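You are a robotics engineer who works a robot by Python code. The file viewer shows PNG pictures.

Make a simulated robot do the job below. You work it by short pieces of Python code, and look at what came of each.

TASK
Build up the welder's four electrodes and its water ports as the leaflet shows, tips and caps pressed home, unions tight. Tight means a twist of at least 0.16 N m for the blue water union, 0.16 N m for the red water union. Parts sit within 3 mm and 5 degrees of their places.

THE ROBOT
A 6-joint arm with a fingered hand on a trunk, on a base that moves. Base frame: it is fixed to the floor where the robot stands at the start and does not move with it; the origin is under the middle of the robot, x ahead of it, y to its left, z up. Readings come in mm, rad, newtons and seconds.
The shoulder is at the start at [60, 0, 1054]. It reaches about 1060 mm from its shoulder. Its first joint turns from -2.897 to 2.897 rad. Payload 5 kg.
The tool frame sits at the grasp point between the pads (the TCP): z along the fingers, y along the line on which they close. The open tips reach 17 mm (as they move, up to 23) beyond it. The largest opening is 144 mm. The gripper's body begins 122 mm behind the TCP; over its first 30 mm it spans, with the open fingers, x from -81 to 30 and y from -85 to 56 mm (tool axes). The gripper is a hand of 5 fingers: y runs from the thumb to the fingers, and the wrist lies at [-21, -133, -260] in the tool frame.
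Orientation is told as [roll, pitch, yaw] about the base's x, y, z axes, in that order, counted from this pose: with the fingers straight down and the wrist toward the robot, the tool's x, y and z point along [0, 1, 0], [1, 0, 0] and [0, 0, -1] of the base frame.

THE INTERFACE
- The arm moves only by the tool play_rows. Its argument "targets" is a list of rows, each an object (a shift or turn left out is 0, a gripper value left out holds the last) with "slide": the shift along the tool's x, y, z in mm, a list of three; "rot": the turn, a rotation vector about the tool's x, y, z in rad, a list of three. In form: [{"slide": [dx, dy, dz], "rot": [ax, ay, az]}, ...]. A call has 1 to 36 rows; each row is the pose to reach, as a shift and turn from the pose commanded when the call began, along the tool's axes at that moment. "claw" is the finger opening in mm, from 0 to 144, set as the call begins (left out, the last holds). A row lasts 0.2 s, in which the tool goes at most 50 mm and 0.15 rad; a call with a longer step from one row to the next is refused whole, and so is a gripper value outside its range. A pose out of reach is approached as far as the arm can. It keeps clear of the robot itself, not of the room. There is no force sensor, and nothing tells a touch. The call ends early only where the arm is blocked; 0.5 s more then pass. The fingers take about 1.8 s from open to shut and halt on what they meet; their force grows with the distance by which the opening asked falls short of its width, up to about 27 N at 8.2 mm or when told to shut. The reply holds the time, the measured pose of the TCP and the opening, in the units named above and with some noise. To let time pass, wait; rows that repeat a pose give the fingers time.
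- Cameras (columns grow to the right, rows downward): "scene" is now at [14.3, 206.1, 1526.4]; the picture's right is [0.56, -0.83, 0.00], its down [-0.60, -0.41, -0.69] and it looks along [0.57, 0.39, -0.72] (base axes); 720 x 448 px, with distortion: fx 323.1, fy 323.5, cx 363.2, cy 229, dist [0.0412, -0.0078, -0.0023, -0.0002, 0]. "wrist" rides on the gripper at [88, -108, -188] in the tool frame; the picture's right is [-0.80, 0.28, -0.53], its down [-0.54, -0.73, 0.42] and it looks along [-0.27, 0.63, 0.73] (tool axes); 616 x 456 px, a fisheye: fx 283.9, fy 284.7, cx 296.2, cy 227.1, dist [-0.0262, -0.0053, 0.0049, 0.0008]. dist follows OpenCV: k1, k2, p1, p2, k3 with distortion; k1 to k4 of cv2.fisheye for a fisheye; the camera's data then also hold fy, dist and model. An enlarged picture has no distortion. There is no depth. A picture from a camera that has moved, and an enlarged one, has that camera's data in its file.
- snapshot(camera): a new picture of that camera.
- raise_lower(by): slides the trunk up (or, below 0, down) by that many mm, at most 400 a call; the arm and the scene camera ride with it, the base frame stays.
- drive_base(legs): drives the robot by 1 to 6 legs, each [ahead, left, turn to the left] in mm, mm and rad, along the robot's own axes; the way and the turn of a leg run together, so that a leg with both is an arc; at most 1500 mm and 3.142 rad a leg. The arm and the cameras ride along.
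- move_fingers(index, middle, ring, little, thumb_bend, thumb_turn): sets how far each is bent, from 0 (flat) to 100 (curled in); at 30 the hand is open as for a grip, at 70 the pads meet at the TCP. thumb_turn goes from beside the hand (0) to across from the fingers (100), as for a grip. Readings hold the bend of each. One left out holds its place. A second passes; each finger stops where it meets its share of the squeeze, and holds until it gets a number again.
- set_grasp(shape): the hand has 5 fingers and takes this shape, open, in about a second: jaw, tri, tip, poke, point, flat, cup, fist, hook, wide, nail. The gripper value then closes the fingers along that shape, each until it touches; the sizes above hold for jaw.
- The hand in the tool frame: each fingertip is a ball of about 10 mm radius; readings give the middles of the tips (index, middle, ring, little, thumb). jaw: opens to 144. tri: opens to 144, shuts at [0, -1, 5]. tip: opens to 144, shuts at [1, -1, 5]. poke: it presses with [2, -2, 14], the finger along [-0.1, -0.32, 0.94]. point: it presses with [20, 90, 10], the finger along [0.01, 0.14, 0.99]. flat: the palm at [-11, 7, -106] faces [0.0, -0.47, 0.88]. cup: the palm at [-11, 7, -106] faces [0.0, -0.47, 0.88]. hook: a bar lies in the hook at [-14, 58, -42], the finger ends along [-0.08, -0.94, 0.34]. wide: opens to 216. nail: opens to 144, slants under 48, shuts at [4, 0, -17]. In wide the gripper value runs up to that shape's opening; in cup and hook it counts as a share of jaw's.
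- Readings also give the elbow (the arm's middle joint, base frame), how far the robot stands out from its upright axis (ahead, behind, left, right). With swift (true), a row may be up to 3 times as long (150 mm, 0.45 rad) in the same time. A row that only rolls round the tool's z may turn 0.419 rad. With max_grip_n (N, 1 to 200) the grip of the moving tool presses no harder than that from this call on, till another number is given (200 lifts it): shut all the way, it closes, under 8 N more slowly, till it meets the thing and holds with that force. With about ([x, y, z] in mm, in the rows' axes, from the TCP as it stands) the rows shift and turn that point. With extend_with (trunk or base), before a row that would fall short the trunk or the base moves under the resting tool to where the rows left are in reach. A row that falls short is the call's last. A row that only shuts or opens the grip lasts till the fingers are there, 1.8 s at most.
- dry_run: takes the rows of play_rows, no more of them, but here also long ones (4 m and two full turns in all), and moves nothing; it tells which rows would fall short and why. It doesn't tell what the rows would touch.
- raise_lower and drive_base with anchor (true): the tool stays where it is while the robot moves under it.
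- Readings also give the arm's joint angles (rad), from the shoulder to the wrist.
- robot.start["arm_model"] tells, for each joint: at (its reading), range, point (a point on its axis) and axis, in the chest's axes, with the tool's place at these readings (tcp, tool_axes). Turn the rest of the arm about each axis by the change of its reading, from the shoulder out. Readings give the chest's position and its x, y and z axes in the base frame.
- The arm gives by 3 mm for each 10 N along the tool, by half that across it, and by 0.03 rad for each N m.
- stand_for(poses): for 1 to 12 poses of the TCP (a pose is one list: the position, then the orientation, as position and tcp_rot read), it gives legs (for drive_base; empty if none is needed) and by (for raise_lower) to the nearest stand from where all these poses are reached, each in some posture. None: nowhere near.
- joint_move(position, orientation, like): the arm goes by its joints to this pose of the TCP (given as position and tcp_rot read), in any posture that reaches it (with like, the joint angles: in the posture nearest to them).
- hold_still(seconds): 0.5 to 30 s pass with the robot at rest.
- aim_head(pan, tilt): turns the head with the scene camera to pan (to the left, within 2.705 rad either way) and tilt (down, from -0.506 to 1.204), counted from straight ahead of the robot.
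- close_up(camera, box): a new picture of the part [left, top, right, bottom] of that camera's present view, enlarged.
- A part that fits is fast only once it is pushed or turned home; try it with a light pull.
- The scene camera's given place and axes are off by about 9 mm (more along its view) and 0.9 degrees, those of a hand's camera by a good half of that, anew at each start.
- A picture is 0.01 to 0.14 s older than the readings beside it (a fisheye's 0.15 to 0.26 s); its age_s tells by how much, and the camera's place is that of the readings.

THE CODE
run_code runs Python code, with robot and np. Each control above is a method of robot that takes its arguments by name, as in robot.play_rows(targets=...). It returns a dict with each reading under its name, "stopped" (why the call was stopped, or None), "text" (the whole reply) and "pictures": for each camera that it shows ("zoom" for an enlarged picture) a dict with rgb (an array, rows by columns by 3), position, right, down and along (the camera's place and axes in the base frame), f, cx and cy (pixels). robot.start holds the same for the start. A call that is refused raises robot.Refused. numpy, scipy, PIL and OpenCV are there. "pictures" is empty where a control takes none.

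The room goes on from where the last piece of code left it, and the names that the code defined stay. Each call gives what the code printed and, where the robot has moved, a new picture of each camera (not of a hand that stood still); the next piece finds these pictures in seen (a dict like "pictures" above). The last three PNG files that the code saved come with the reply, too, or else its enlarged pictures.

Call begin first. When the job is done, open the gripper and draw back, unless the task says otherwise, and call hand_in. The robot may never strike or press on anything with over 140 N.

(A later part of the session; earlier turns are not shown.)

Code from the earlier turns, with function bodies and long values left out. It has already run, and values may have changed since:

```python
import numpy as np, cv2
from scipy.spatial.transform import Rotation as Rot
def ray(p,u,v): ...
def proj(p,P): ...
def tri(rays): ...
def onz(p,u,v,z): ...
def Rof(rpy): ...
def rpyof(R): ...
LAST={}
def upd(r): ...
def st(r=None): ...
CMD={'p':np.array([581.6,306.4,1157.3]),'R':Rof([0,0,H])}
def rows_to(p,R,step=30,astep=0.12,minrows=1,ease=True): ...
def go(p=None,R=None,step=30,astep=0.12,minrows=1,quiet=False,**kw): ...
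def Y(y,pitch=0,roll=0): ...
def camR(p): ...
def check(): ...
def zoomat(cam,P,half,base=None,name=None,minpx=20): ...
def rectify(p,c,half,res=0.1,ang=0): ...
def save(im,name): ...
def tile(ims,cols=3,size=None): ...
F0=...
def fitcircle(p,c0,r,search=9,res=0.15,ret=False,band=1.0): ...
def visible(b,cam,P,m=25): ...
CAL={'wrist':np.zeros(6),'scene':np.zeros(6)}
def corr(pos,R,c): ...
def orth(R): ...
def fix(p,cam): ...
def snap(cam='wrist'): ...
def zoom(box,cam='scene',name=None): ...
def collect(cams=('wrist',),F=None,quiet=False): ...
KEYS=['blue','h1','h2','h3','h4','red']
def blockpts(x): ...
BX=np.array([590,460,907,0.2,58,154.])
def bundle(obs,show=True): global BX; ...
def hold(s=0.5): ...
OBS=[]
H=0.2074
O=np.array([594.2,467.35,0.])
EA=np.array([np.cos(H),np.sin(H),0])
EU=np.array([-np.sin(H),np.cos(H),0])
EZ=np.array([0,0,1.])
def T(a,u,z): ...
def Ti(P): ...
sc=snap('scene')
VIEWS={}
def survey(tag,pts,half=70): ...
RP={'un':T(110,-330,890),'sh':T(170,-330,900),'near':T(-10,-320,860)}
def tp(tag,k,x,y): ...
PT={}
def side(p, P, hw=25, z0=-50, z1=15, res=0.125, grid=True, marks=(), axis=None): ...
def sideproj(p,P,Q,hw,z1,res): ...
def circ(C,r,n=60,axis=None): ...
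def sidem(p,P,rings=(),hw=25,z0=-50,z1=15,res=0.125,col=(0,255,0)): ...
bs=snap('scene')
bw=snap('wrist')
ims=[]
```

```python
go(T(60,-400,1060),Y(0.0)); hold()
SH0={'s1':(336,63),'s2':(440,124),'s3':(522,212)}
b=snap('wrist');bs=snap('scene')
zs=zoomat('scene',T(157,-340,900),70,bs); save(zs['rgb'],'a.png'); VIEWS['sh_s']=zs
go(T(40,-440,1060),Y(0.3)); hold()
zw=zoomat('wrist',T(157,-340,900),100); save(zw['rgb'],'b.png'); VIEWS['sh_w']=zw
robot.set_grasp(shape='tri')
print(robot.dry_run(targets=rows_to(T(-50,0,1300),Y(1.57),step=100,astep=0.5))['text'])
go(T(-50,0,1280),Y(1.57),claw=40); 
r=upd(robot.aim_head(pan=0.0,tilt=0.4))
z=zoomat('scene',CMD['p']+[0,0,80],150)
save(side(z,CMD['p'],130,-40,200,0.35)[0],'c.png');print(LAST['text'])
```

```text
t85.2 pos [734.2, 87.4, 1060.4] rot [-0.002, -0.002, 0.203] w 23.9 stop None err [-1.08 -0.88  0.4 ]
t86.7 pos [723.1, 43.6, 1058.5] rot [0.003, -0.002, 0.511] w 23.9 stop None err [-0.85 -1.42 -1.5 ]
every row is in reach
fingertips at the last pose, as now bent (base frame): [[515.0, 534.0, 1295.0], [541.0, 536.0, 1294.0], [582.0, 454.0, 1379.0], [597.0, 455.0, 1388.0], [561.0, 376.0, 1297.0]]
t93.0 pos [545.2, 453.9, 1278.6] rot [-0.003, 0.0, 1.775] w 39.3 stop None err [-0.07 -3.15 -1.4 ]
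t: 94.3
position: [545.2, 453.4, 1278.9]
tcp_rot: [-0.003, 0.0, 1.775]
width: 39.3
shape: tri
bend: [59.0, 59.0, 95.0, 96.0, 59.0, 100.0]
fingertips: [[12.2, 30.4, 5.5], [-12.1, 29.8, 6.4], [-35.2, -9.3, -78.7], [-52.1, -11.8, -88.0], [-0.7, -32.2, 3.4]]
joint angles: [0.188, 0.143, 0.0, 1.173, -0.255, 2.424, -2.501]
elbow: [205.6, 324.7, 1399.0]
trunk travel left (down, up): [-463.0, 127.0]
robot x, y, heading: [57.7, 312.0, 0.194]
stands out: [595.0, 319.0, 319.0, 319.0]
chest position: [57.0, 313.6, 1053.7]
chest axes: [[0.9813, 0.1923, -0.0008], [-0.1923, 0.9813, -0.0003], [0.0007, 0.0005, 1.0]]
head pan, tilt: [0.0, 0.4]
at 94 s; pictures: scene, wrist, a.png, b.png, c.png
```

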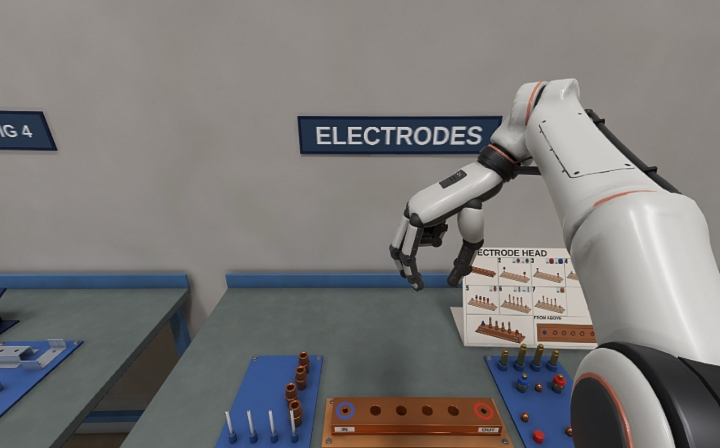

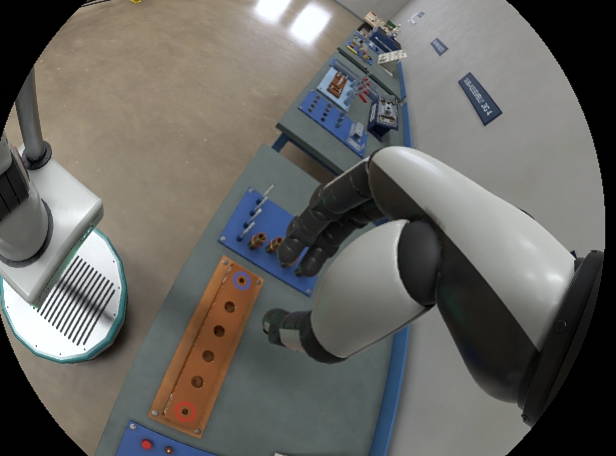

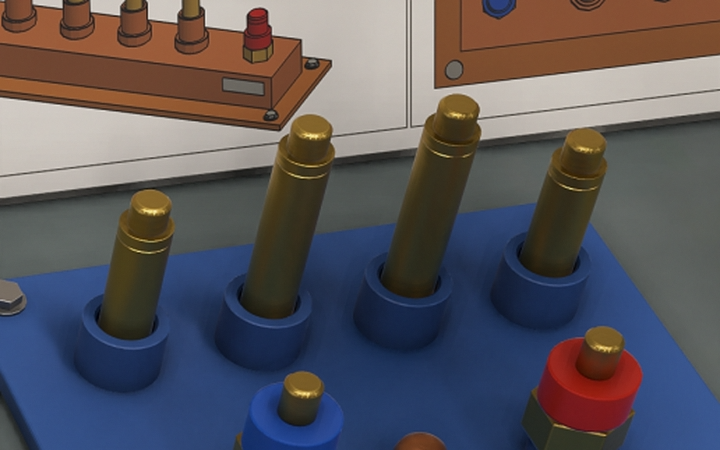

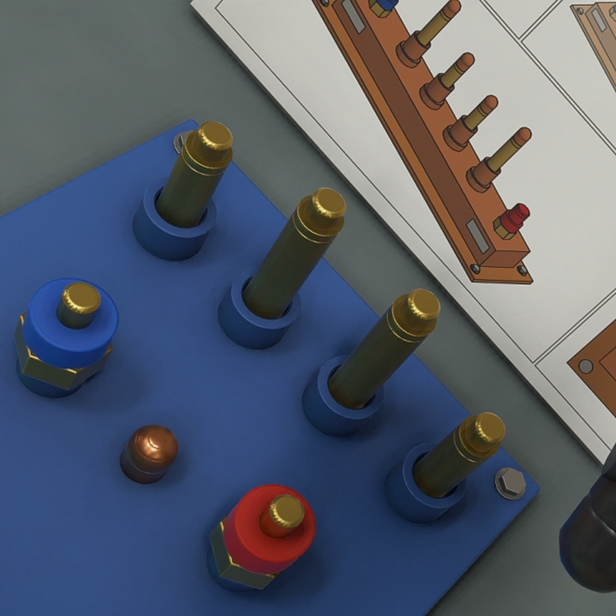

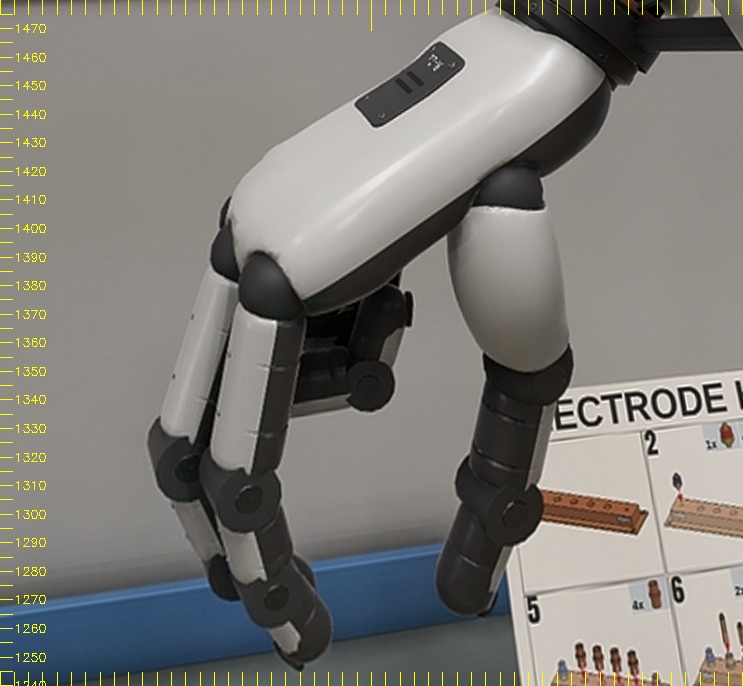

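```python
zs=VIEWS['sh_s'];zw=VIEWS['sh_w']
for n,a,b in [('s1',(151,201),(215,135)),('s2',(312,125),(328,202)),('s3',(458,105),(423,303)),('s4',(586,139),(489,426))]:
    X,e=tri([ray(zs,*a),ray(zw,*b)]);PT[n]=X;print(n,Ti(X),np.round(e,1))
upd(robot.aim_head(pan=-0.202,tilt=0.798))
go(T(20,200,1040),Y(0.6)); hold()
LP={'L':T(30,330,880)}
za=zoomat('wrist',T(30,340,880),150);VIEWS['La']=za
go(T(-40,230,1040),Y(1.6)); hold()
zb=zoomat('wrist',T(30,340,880),150);VIEWS['Lb']=zb
zs=zoomat('scene',T(30,340,880),110);VIEWS['Ls']=zs
save(za['rgb'],'a.png');save(zb['rgb'],'b.png');save(zs['rgb'],'c.png')
```

```text
s1 [ 157.02 -270.51  921.14] [0.3 0.3]
s2 [ 156.48 -315.39  941.71] [0.3 0.3]
s3 [ 156.78 -360.27  941.38] [0.4 0.4]
s4 [ 156.54 -405.18  921.8 ] [0.4 0.4]
t98.3 pos [571.2, 669.1, 1041.0] rot [-0.003, -0.003, 0.808] w 39.3 stop None err [-1.39  1.92  1.  ]
t101.1 pos [507.0, 684.1, 1039.0] rot [0.001, -0.001, 1.808] w 39.3 stop None err [-0.7  -0.08 -1.  ]
at 102 s; pictures: scene, wrist, a.png, b.png, c.png
```

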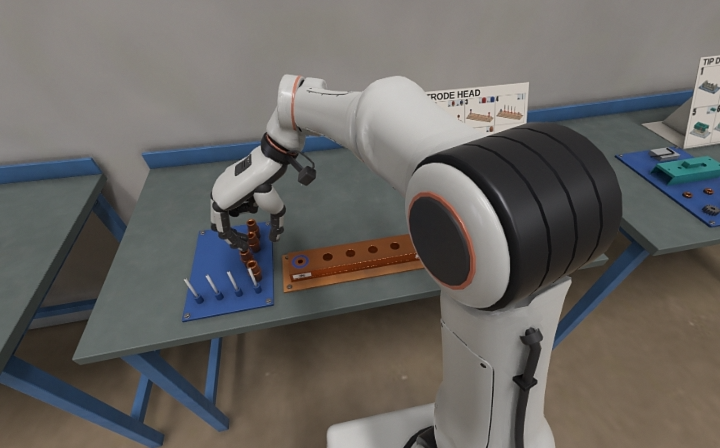

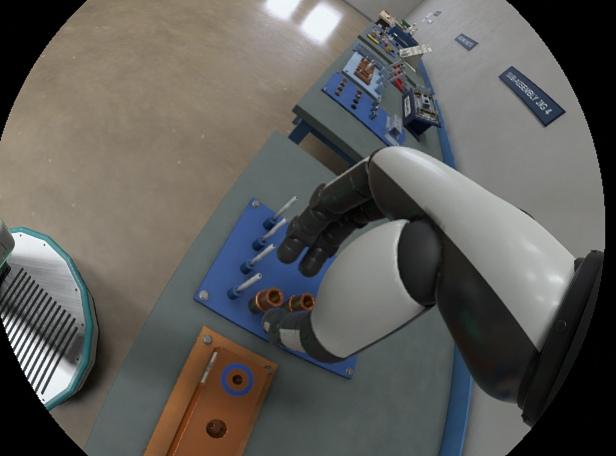

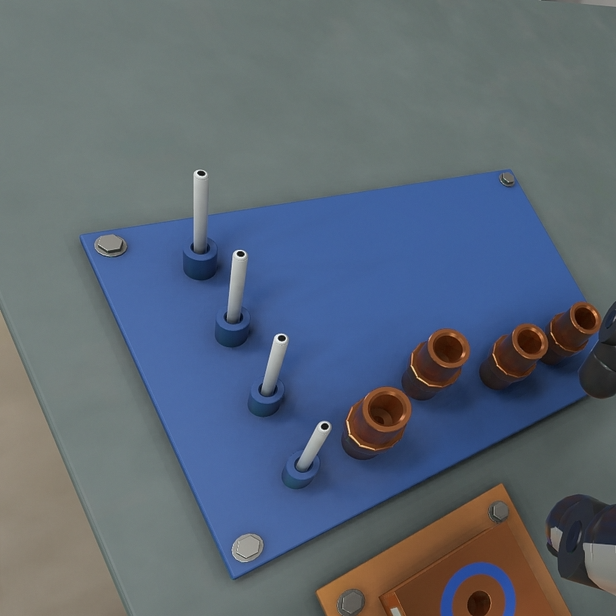

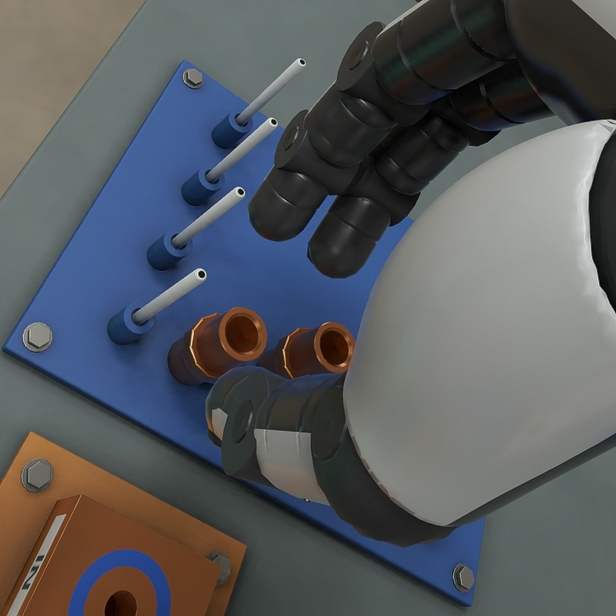

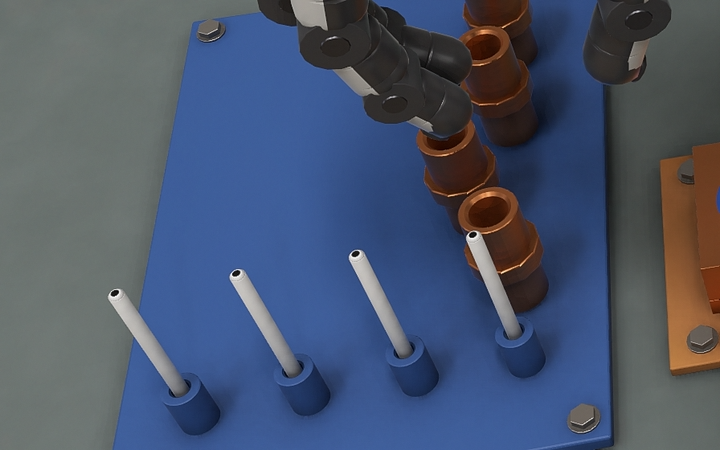

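```python
za,zb,zs=VIEWS['La'],VIEWS['Lb'],VIEWS['Ls']
for n,a,b,c in [('w1',(324.5,426),(201.5,274),(472.5,235)),('w2',(281,338),(240,191),(355.5,254)),('w3',(240.5,254),(274,122),(236,273)),('w4',(201.5,173),(302.5,62),(115,293)),('H1',(388,408),(244,334),(489,210)),('H2',(449,348),(337,346),(444,138)),('H3',(530,342),None,(484,47))]:
    X,e=tri([ray(za,*a)]+([ray(zb,*b)] if b else [])+[ray(zs,*c)]);PT[n]=X;print(n,Ti(X),np.round(e,1))
PT['H4']=onz(za,586,318,PT['H1'][2]);print(Ti(PT['H4']))
bs=snap('scene');bw=snap('wrist');ims=[]
for k in ['w2','H1']:
    for cam,b in (('scene',bs),('wrist',bw)):
        z=zoomat(cam,PT[k]-[0,0,30],50,b);ims.append(sidem(z,PT[k],z0=-85,z1=25,res=0.14))
save(tile(ims,4),'a.png')
ims=[sidem(VIEWS[v],PT[k],z0=-105,z1=15,res=0.15) for k in('s1','s2') for v in ('sh_s','sh_w')]
save(tile(ims,4),'b.png')
```

```text
w1 [-45.57 270.35 950.16] [0.8 0.1 0.7]
w2 [-46.14 314.91 951.13] [0.9 0.2 0.7]
w3 [-45.8  359.71 951.14] [0.7 0.3 0.6]
w4 [-45.78 404.51 951.28] [0.8 0.3 0.7]
H1 [ -6.29 273.21 917.76] [1. 0. 1.]
H2 [ 41.27 293.79 915.94] [0.2 0.9 0.7]
H3 [ 90.81 277.68 918.31] [0.7 0.7]
[140.93 279.45 917.76]
at 102 s; pictures: a.png, b.png
```

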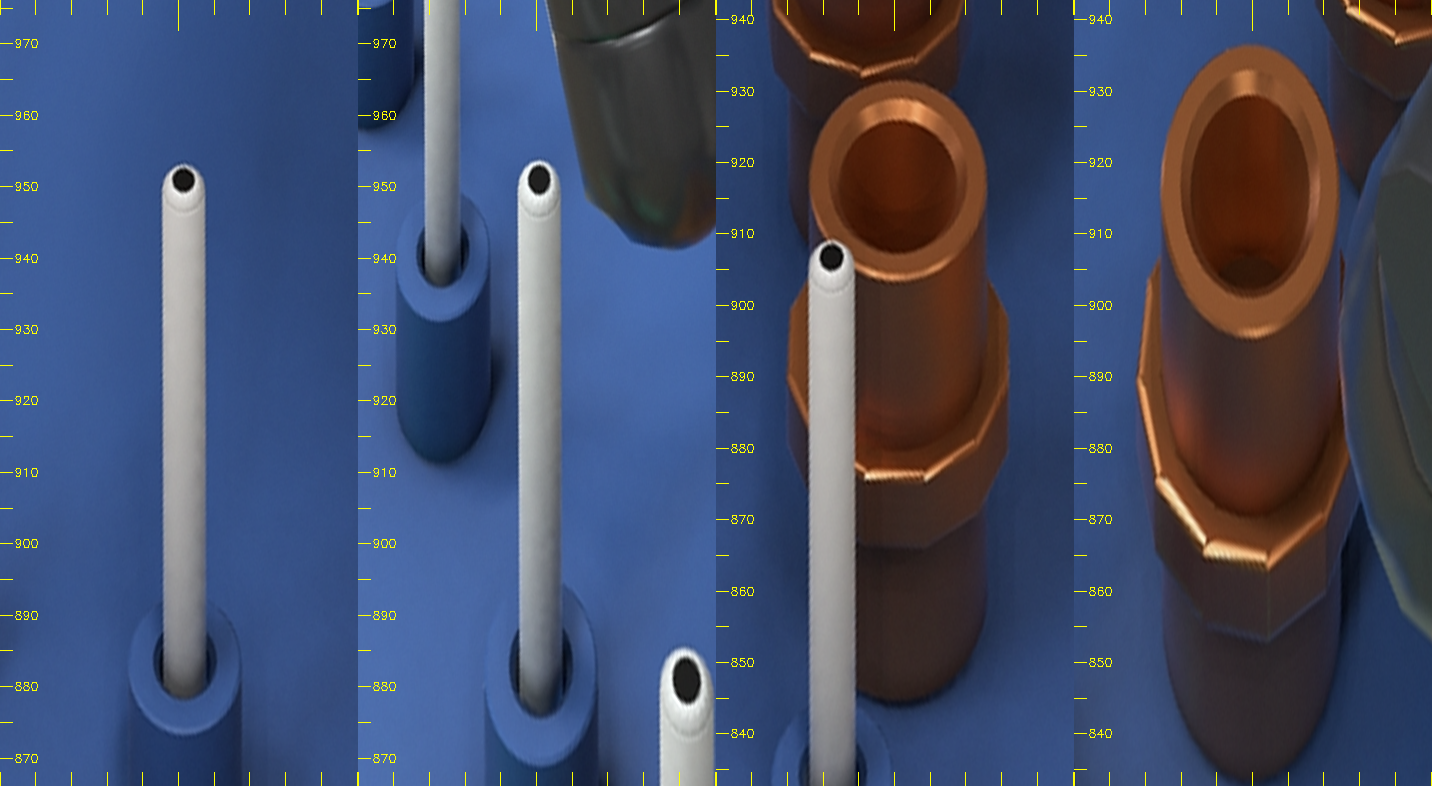

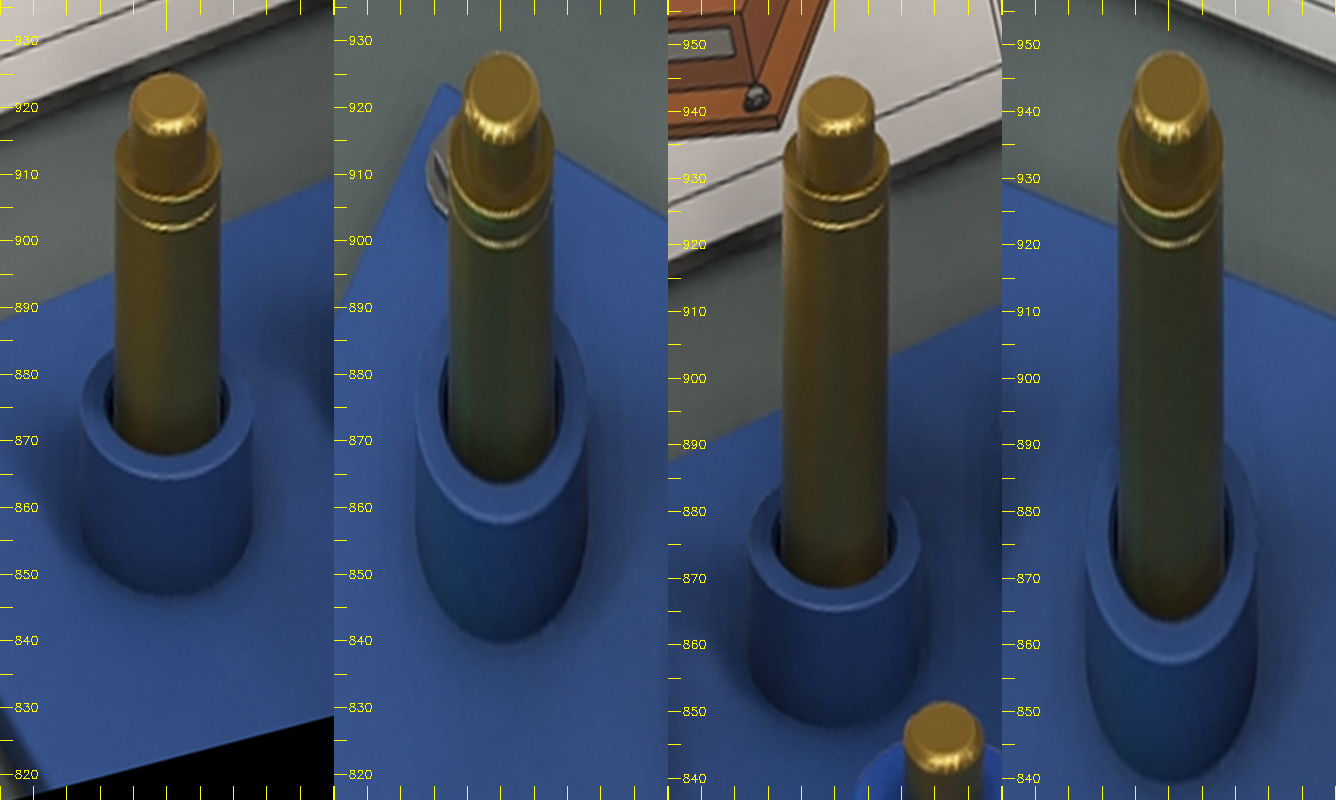

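```python
ww=[o for o in OBS if o['cam']=='wrist']
cp=np.array([Rof(o['last']['tcp_rot']).T@(o['pos']-o['last']['position']) for o in ww])
cr=Rot.from_matrix([Rof(o['last']['tcp_rot']).T@o['R'] for o in ww])
print(cp.mean(0),cp.std(0),(cr.mean().inv()*cr).as_rotvec().std(0)*1000)
CP=cp.mean(0);CR=cr.mean().as_matrix()
def toolfromcam(b): 
    R=b['rawR']@CR.T; return b['rawpos']-R@CP,R
sav=(dict(CAL),BX.copy(),dict(F0))
for wgt in (0,0.5,1,'cmd'):
    ob=[]
    for o in OBS:
        q=dict(o)
        if o['cam']=='wrist':
            Rm=Rof(o['last']['tcp_rot']);pm=np.array(o['last']['position']);w=wgt
            if wgt=='cmd': pm,Rm=o['cmd'];w=1
            q['pos']=o['pos']*(1-w)+w*(pm+Rm@CP)
            q['R']=o['R']@Rot.from_rotvec(w*Rot.from_matrix(o['R'].T@Rm@CR).as_rotvec()).as_matrix()
        ob.append(q)
    print(wgt);bundle(ob,show=False)
    e=[]
    for o in ob:
        if o['cam']!='wrist':continue
        pos,R=corr(o['pos'],o['R'],CAL['wrist'])
        for k,d in o['f'].items():
            v=R.T@(F0[k]-pos);e.append(v[:2]-d[:2]*np.linalg.norm(v))
    print('rms',np.sqrt((np.array(e)**2).mean()))
CAL.update(sav[0]);BX=sav[1];F0.update(sav[2])
print(Ti(snap('scene')['position']))
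```

```text
[  87.53 -108.05 -189.1 ] [0.82 0.67 1.03] [1.22 1.89 1.69]
0
wrist [2.99 0.1  2.74] [-1.91 -2.31  0.13] sd [0.56 0.52 0.53] [1.34 1.46 1.55]
scene [ -5.62   0.75 -17.59] [ -3.71 -10.8   -3.24]
block [594.21 467.36 890.69   0.21  59.9  159.97] 207.44080304408575 sd [0.17 0.19 0.52 0.   0.13 0.32]
rms 0.4801277352854288
0.5
wrist [2.33 0.78 3.71] [-0.57 -1.65 -0.02] sd [0.56 0.52 0.53] [1.34 1.46 1.55]
scene [ -5.62   0.95 -16.05] [ -3.98 -11.11  -3.35]
block [594.38 467.59 890.     0.21  59.84 159.78] 207.58013670458593 sd [0.17 0.19 0.52 0.   0.13 0.32]
rms 0.37390806177106434
1
wrist [1.67 1.44 4.69] [ 0.71 -0.95 -0.19] sd [0.56 0.52 0.53] [1.34 1.46 1.55]
scene [ -5.62   1.15 -14.49] [ -4.24 -11.41  -3.46]
block [594.55 467.82 889.32   0.21  59.77 159.57] 207.71002552156224 sd [0.17 0.19 0.52 0.   0.13 0.32]
rms 0.5048123188510725
cmd
wrist [4.63 2.25 4.91] [ 1.64 -8.66  0.08] sd [0.56 0.52 0.53] [1.34 1.45 1.55]
scene [ -5.56   0.72 -16.22] [ -3.13 -12.05  -6.09]
block [595.79 468.16 889.75   0.21  59.92 160.08] 211.43230318983382 sd [0.17 0.19 0.52 0.   0.13 0.32]
rms 0.6576892394197544
[-537.95  106.16 1539.35]
at 102 s; pictures: none, as the robot has not moved
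```

```python
def blend(pos,R,last):
    Rm=Rof(last['tcp_rot']);pm=np.array(last['position'])
    return (pos+pm+Rm@CP)/2, R@Rot.from_rotvec(.5*Rot.from_matrix(R.T@Rm@CR).as_rotvec()).as_matrix()
for o in OBS:
    if o['cam']=='wrist': o['pos'],o['R']=blend(o['pos'],o['R'],o['last'])
bundle(OBS,show=False)
H=float(BX[3]);O=np.array([BX[0],BX[1],0.]);EA=np.array([np.cos(H),np.sin(H),0]);EU=np.array([-np.sin(H),np.cos(H),0]);ZB=float(BX[2])
F0.update({k:T(0,u,ZB) for k,u in zip(KEYS,[160,90,30,-30,-90,-160])})
def fix(p,cam):
    q=dict(p); pos,R=np.array(p['position'],float),orth(camR(p))
    if cam=='wrist': pos,R=blend(pos,R,LAST)
    q['rawpos'],q['rawR']=pos,R
    pos,R=corr(pos,R,CAL[cam])
    q['position']=pos;q['right'],q['down'],q['along']=R.T; q['cam']=cam
    return q
def tool():
    return toolfromcam(snap('wrist'))
def settle(p,R,n=2,tol=0.5,atol=0.004,**kw):
    p=np.array(p,float);go(p,R,quiet=True,**kw);hold()
    for i in range(n+1):
        tp_,tR=tool();e=p-tp_;er=Rot.from_matrix(R@tR.T).as_rotvec()
        if i==n or (np.linalg.norm(e)<tol and np.linalg.norm(er)<atol): break
        go(CMD['p']+e*0.9,Rot.from_rotvec(er*0.8).as_matrix()@CMD['R'],quiet=True);hold()
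    print(' settled',i,Ti(tp_),'err',e,er*1000,'w',LAST['width'])
    return tp_,tR
def rel(d,step=10,**kw): return go(CMD['p']+np.array(d,float),None,step=step,**kw)
go(T(-20,100,1040),Y(0.5),quiet=True)
go(T(70,-289,1020),Y(-0.9),quiet=True)
R=Y(-0.9)
settle(T(87.2,-289.2,945)-R@[0.2,0.9,0],R,claw=42)
bw=snap('wrist');bs=snap('scene')
zw=zoomat('wrist',PT['bu']+[0,0,5],70,bw,'a.png')
zs=zoomat('scene',PT['bu']+[0,0,25],80,bs,'b.png')
save(sidem(zw,PT['bu'],z0=-65,z1=15,rings=[(T(87.2,-289.2,896),13),(T(87.2,-289.2,884),13)]),'c.png')
print(LAST['text'])
```

```text
wrist [2.33 0.78 3.71] [-0.57 -1.65 -0.02] sd [0.56 0.52 0.53] [1.34 1.46 1.55]
scene [ -5.62   0.95 -16.05] [ -3.98 -11.11  -3.35]
block [594.38 467.59 890.     0.21  59.84 159.78] 207.58014104989033 sd [0.17 0.19 0.52 0.   0.13 0.32]
 settled 2 [  88.05 -288.95  944.38] err [-1.61  0.    0.62] [-6.18 -0.63 -7.2 ] w 40.7
t: 111.3
position: [741.0, 203.2, 944.3]
tcp_rot: [0.005, 0.004, -0.685]
width: 40.7
shape: tri
bend: [58.0, 58.0, 95.0, 96.0, 59.0, 100.0]
fingertips: [[12.0, 31.8, 5.9], [-12.1, 30.9, 5.9], [-35.2, -9.3, -78.7], [-52.1, -11.8, -88.0], [0.6, -31.8, 4.0]]
joint angles: [0.302, 0.283, 0.0, 1.826, -0.815, 0.661, 0.878]
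elbow: [253.6, 308.4, 1384.3]
trunk travel left (down, up): [-463.0, 127.0]
robot x, y, heading: [57.7, 312.0, 0.194]
stands out: [713.0, 319.0, 319.0, 321.0]
chest position: [57.8, 312.7, 1053.9]
chest axes: [[0.9813, 0.1923, -0.001], [-0.1923, 0.9813, 0.0001], [0.0011, 0.0001, 1.0]]
head pan, tilt: [-0.204, 0.796]
at 111 s; pictures: scene, wrist, a.png, b.png, c.png
```

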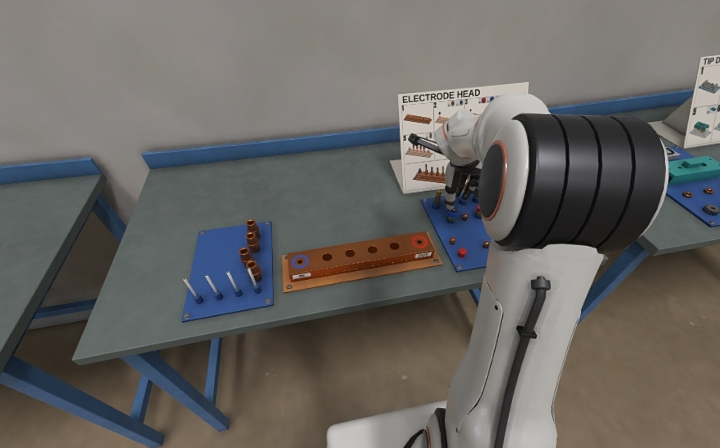

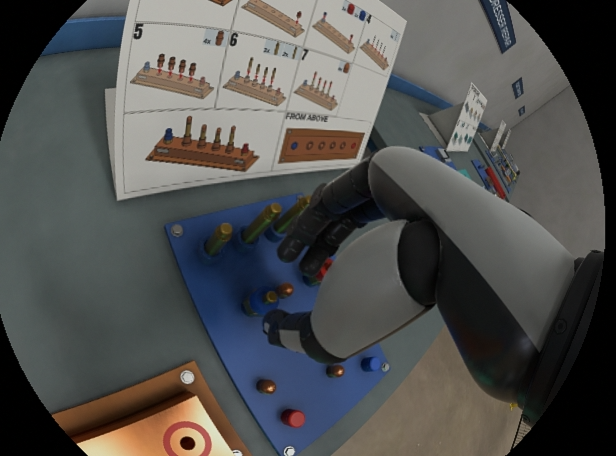

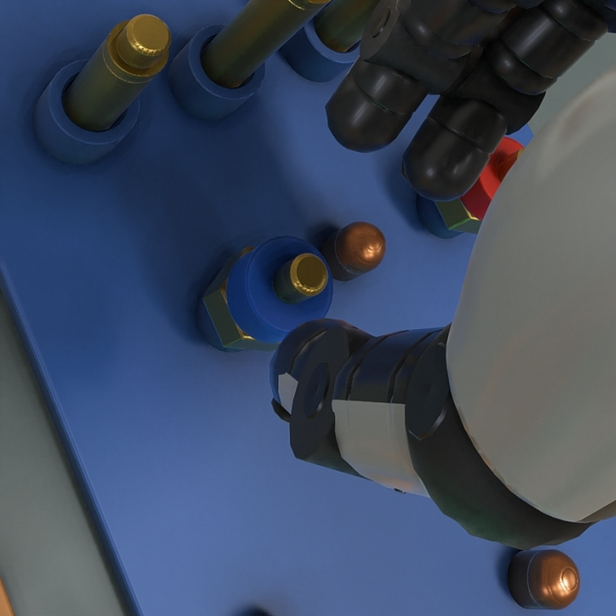

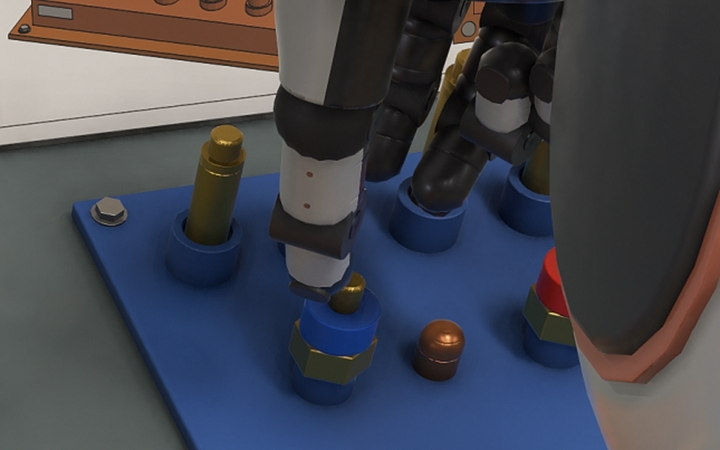

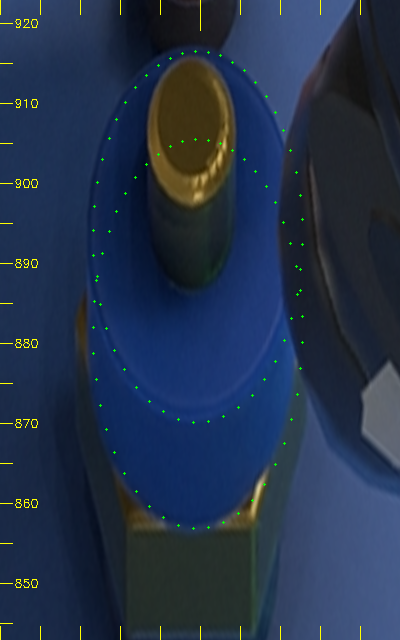

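```python
uv=proj(bw,T(87.2,-289.2,907.5))[0];box=[uv[0]-45,uv[1]-45,uv[0]+45,uv[1]+45]
z0=zoom(box,'wrist');c0=fitcircle(z0,T(87.2,-289.2,895.5),13,search=4)[0]
p00=CMD['p'].copy();m0,R00=tool()
def probe():
    z=zoom(box,'wrist');q=dict(z0);q['rgb']=z['rgb']
    c=fitcircle(q,c0,13,search=6)
    m,Rm=tool()
    print('cmd',Ti(CMD['p'])-Ti(p00),'seen',-(Ti(c[0])-Ti(c0))[:2],'read',Ti(m)-Ti(m0),Rot.from_matrix(Rm@R00.T).as_rotvec()*1000,LAST['joint angles'])
for d in [0,0,0.5,0.5,0.5,0.5,0.5,0.5,-0.5,-0.5,-0.5,-0.5,-0.5,-0.5]:
    rel(EA*d,quiet=True);hold();probe()
for d in [1,1,1,-1,-1,-1]:
    rel(EU*d,quiet=True);hold();probe()
```

```text
cmd [0. 0. 0.] seen [-0.12  0.05] read [-0.08 -0.04 -0.1 ] [-0.01  0.06 -0.08] [0.302, 0.283, 0.0, 1.826, -0.815, 0.661, 0.878]
cmd [0. 0. 0.] seen [-0.1   0.07] read [-0.06  0.06 -0.1 ] [ 0.01  0.07 -0.05] [0.302, 0.283, 0.0, 1.826, -0.815, 0.661, 0.878]
cmd [0.5 0.  0. ] seen [-0.15  0.05] read [-0.08 -0.04 -0.1 ] [-0.01  0.06 -0.08] [0.302, 0.283, 0.0, 1.826, -0.815, 0.661, 0.878]
cmd [ 1. -0.  0.] seen [ 0.48 -0.43] read [-0.51 -0.35  1.77] [-0.28  0.84 -1.07] [0.302, 0.283, 0.0, 1.822, -0.813, 0.663, 0.874]
cmd [1.5 0.  0. ] seen [1.03 0.54] read [-0.77  1.38  1.89] [ 0.39  0.46 -0.93] [0.298, 0.283, 0.0, 1.824, -0.815, 0.665, 0.878]
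cmd [ 2. -0.  0.] seen [0.77 0.63] read [-0.77  1.34  1.93] [ 0.46  0.52 -0.78] [0.298, 0.283, 0.0, 1.822, -0.815, 0.665, 0.878]
cmd [2.5 0.  0. ] seen [2.18 0.44] read [0.18 0.35 1.69] [-0.05  0.55 -0.08] [0.298, 0.286, 0.0, 1.819, -0.815, 0.667, 0.876]
cmd [ 3. -0.  0.] seen [2.04 0.05] read [ 0.81 -0.03 -0.03] [ 0.    1.26 -0.26] [0.3, 0.286, 0.0, 1.82, -0.815, 0.663, 0.878]
cmd [2.5 0.  0. ] seen [ 2.06 -0.  ] read [ 0.81 -0.04 -0.03] [-0.03  1.25 -0.27] [0.3, 0.286, 0.0, 1.82, -0.815, 0.663, 0.878]
cmd [ 2. -0.  0.] seen [0.83 0.37] read [-0.87 -0.    0.49] [ 0.74  0.63 -0.44] [0.3, 0.284, 0.0, 1.824, -0.815, 0.663, 0.878]
cmd [1.5 0.  0. ] seen [-0.11  0.67] read [-0.88  0.02  0.84] [ 0.08 -0.02 -0.65] [0.3, 0.281, 0.0, 1.827, -0.815, 0.661, 0.88]
cmd [ 1. -0.  0.] seen [-0.15  0.69] read [-0.78  0.    0.79] [ 0.1   0.03 -0.62] [0.3, 0.283, 0.0, 1.827, -0.815, 0.661, 0.88]
cmd [0.5 0.  0. ] seen [-0.17  0.69] read [-0.78  0.    0.79] [ 0.1   0.03 -0.62] [0.3, 0.283, 0.0, 1.827, -0.815, 0.661, 0.88]
cmd [0. 0. 0.] seen [-0.95  0.97] read [-2.06  0.65  0.63] [-0.08  1.2  -0.38] [0.3, 0.279, 0.0, 1.829, -0.817, 0.661, 0.88]
cmd [0. 1. 0.] seen [-0.9   0.96] read [-2.09  0.61  0.63] [-0.08  1.26 -0.37] [0.3, 0.279, 0.0, 1.829, -0.817, 0.661, 0.88]
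cmd [0. 2. 0.] seen [-0.93  0.95] read [-2.1   0.55  0.63] [-0.1   1.25 -0.4 ] [0.3, 0.279, 0.0, 1.829, -0.817, 0.661, 0.88]
cmd [0. 3. 0.] seen [-1.12  3.01] read [-3.44  2.46  0.8 ] [ 0.31  0.42 -0.12] [0.297, 0.278, 0.0, 1.833, -0.82, 0.661, 0.887]
cmd [0. 2. 0.] seen [-1.39  1.67] read [-2.77  1.05 -0.59] [-0.4  -0.04 -0.42] [0.3, 0.279, 0.0, 1.833, -0.819, 0.66, 0.883]
cmd [0. 1. 0.] seen [-1.41  1.67] read [-2.8   1.15 -0.59] [-0.42 -0.03 -0.41] [0.3, 0.279, 0.0, 1.833, -0.819, 0.66, 0.883]
cmd [0. 0. 0.] seen [-1.55  0.14] read [-3.35  0.17  0.9 ] [-0.1   0.69  0.3 ] [0.302, 0.278, 0.0, 1.831, -0.815, 0.661, 0.878]
at 129 s; pictures: scene, wrist, 441_zoom.png, 445_zoom.png, 449_zoom.png
```

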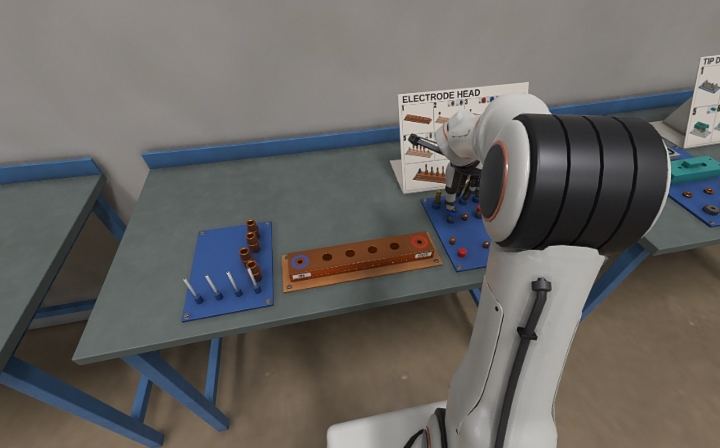

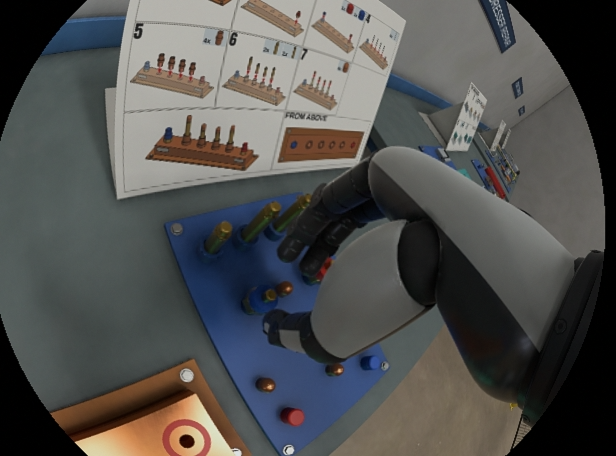

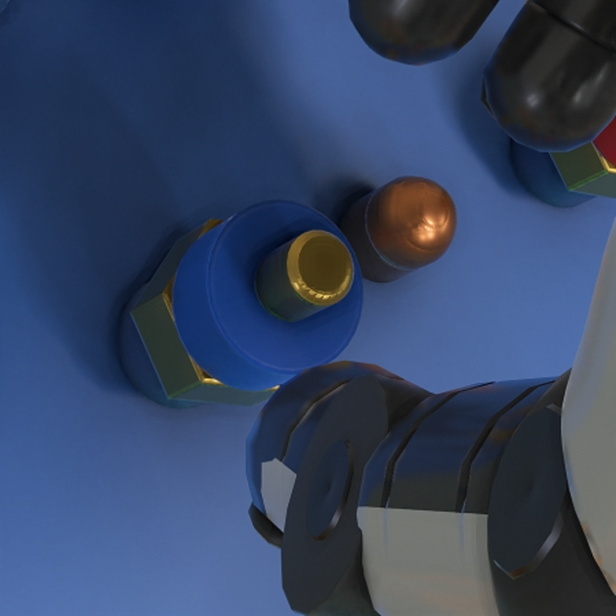

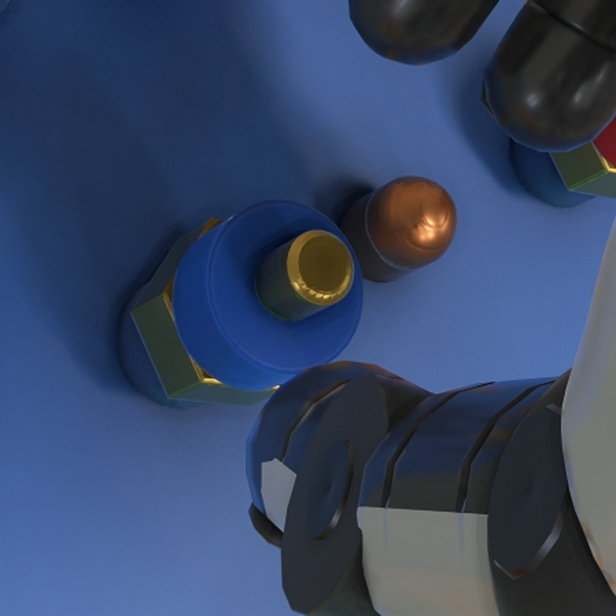

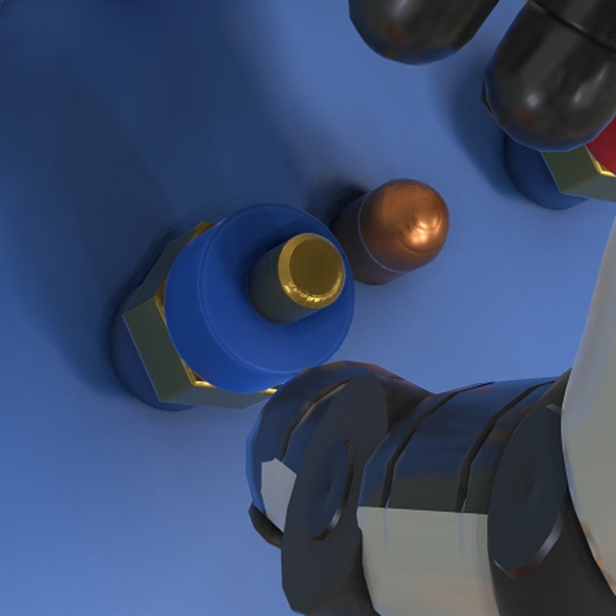

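```python
def settle(p,R,n=2,tol=0.9,atol=0.012,**kw):
    p=np.array(p,float);go(p,R,quiet=True,**kw);hold()
    for i in range(n+1):
        tp_,tR=tool();e=p-tp_;er=Rot.from_matrix(R@tR.T).as_rotvec()
        if i==n or (np.linalg.norm(e)<tol and np.linalg.norm(er)<atol): break
        go(CMD['p']+e*0.7,Rot.from_rotvec(er*0.5).as_matrix()@CMD['R'],quiet=True);hold()
    print(' settled',i,Ti(tp_),'err',e,er*1000,'w',LAST['width'])
    return tp_,tR
def grip(c,f=None):
    kw={} if f is None else {'max_grip_n':f}
    r=upd(robot.play_rows(targets=[{}],claw=c,**kw));hold()
    print(' grip',LAST['width'],LAST['bend'],[LAST['fingertips'][i] for i in (0,1,4)],r['stopped'])
R=Y(-0.9)
settle(T(87.5,-289.2,895.5)-R@[0.2,0.9,0],R,step=12)
z=zoomat('wrist',T(87.2,-289.2,890),45,name='a.png')
grip(0,12)
z=zoomat('wrist',T(87.2,-289.2,890),45,name='b.png')
z=zoomat('scene',T(87.2,-289.2,890),50,name='c.png')
```

```text
settled 2 [  87.54 -287.73  895.65] err [-0.56 -1.03 -0.15] [2.51 2.96 2.29] w 40.7
 grip 15.4 [66.0, 65.0, 98.0, 99.0, 65.0, 100.0] [[13.1, 16.2, 5.1], [-12.8, 18.0, 5.5], [0.2, -19.4, 3.2]] None
at 135 s; pictures: scene, wrist, a.png, b.png, c.png
```

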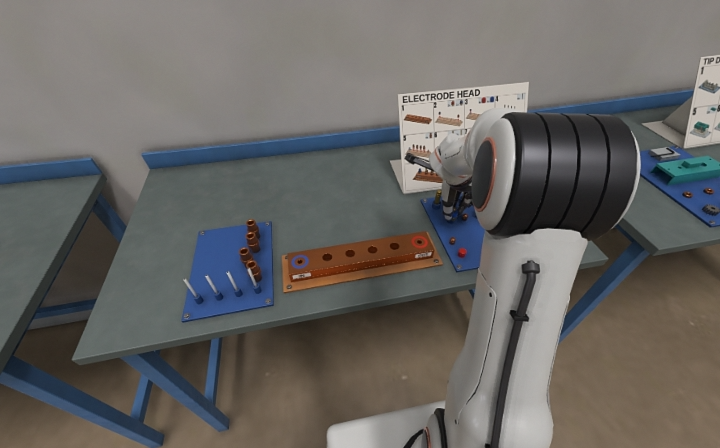

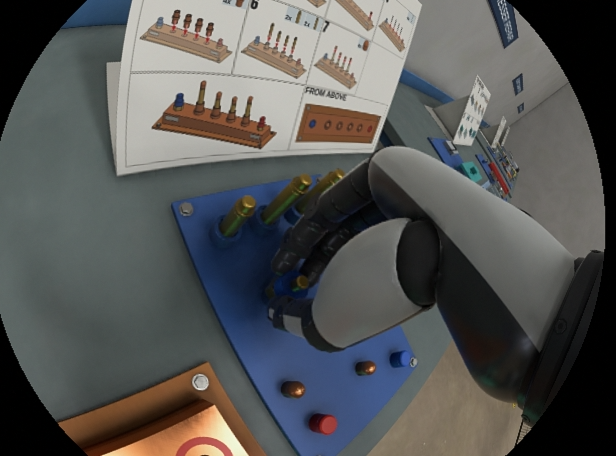

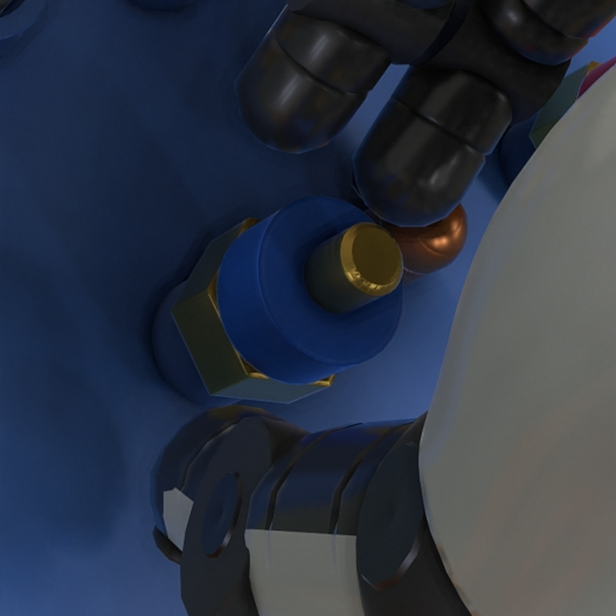

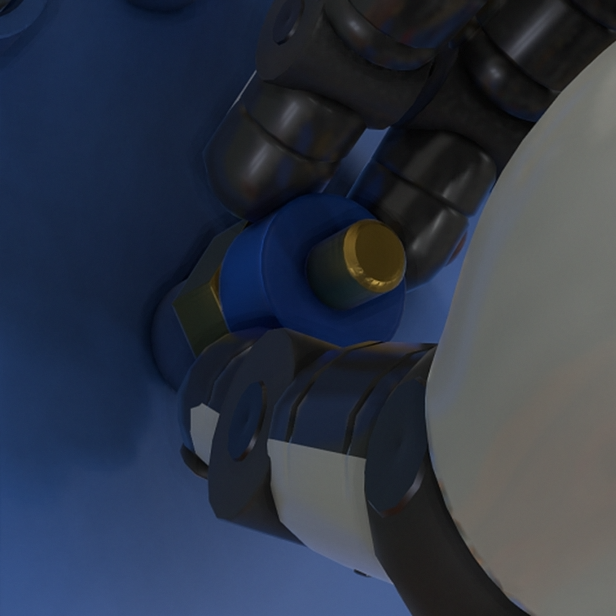

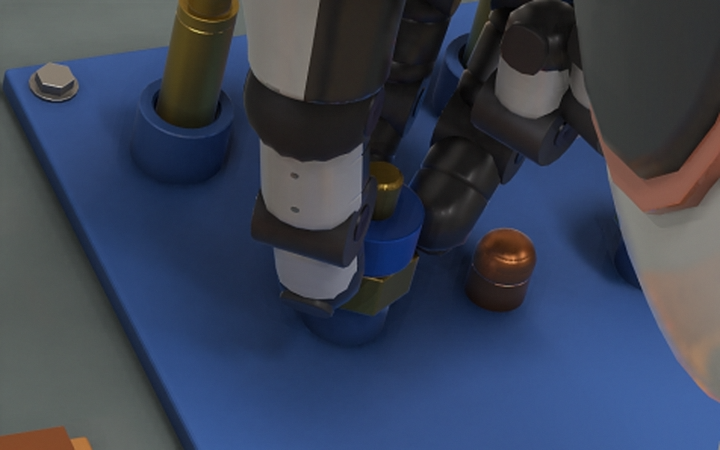

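```python
rel([0,0,20],step=5);rel([0,0,85],step=20)
go(T(20,0,1010),Y(0.5))
settle(T(0,160,960),Y(1.2),n=0)
tp_,tR=tool();bw=snap('wrist');bs=snap('scene')
Pc=tp_+tR@[0,1,0]
zw=zoomat('wrist',Pc-[0,0,25],55,bw);zs=zoomat('scene',Pc-[0,0,25],55,bs)
save(tile([sidem(z,Pc,z0=-70,z1=30,hw=35) for z in (zw,zs)]),'a.png');print(Ti(Pc),LAST['fingertips'])
```

```text
t135.9 pos [738.9, 204.7, 917.8] rot [0.0, -0.002, -0.696] w 15.4 stop None err [-1.42 -0.91  1.5 ]
t137.4 pos [738.2, 204.7, 1001.3] rot [0.0, -0.003, -0.694] w 15.4 stop None err [-2.12 -0.91  0.  ]
t140.5 pos [613.3, 471.7, 1013.2] rot [-0.003, 0.001, 0.708] w 15.3 stop None err [-0.65 -0.01  3.2 ]
 settled 0 [ -2.35 160.46 960.71] err [ 2.39  0.03 -0.71] [1.56 0.36 0.06] w 15.9
[ -1.99 161.39 960.71] [[12.3, 15.5, 4.2], [-12.8, 18.0, 5.5], [-34.3, -5.5, -92.6], [-51.6, -8.0, -99.9], [-1.3, -20.3, 4.2]]
at 143 s; pictures: scene, wrist, a.png
```

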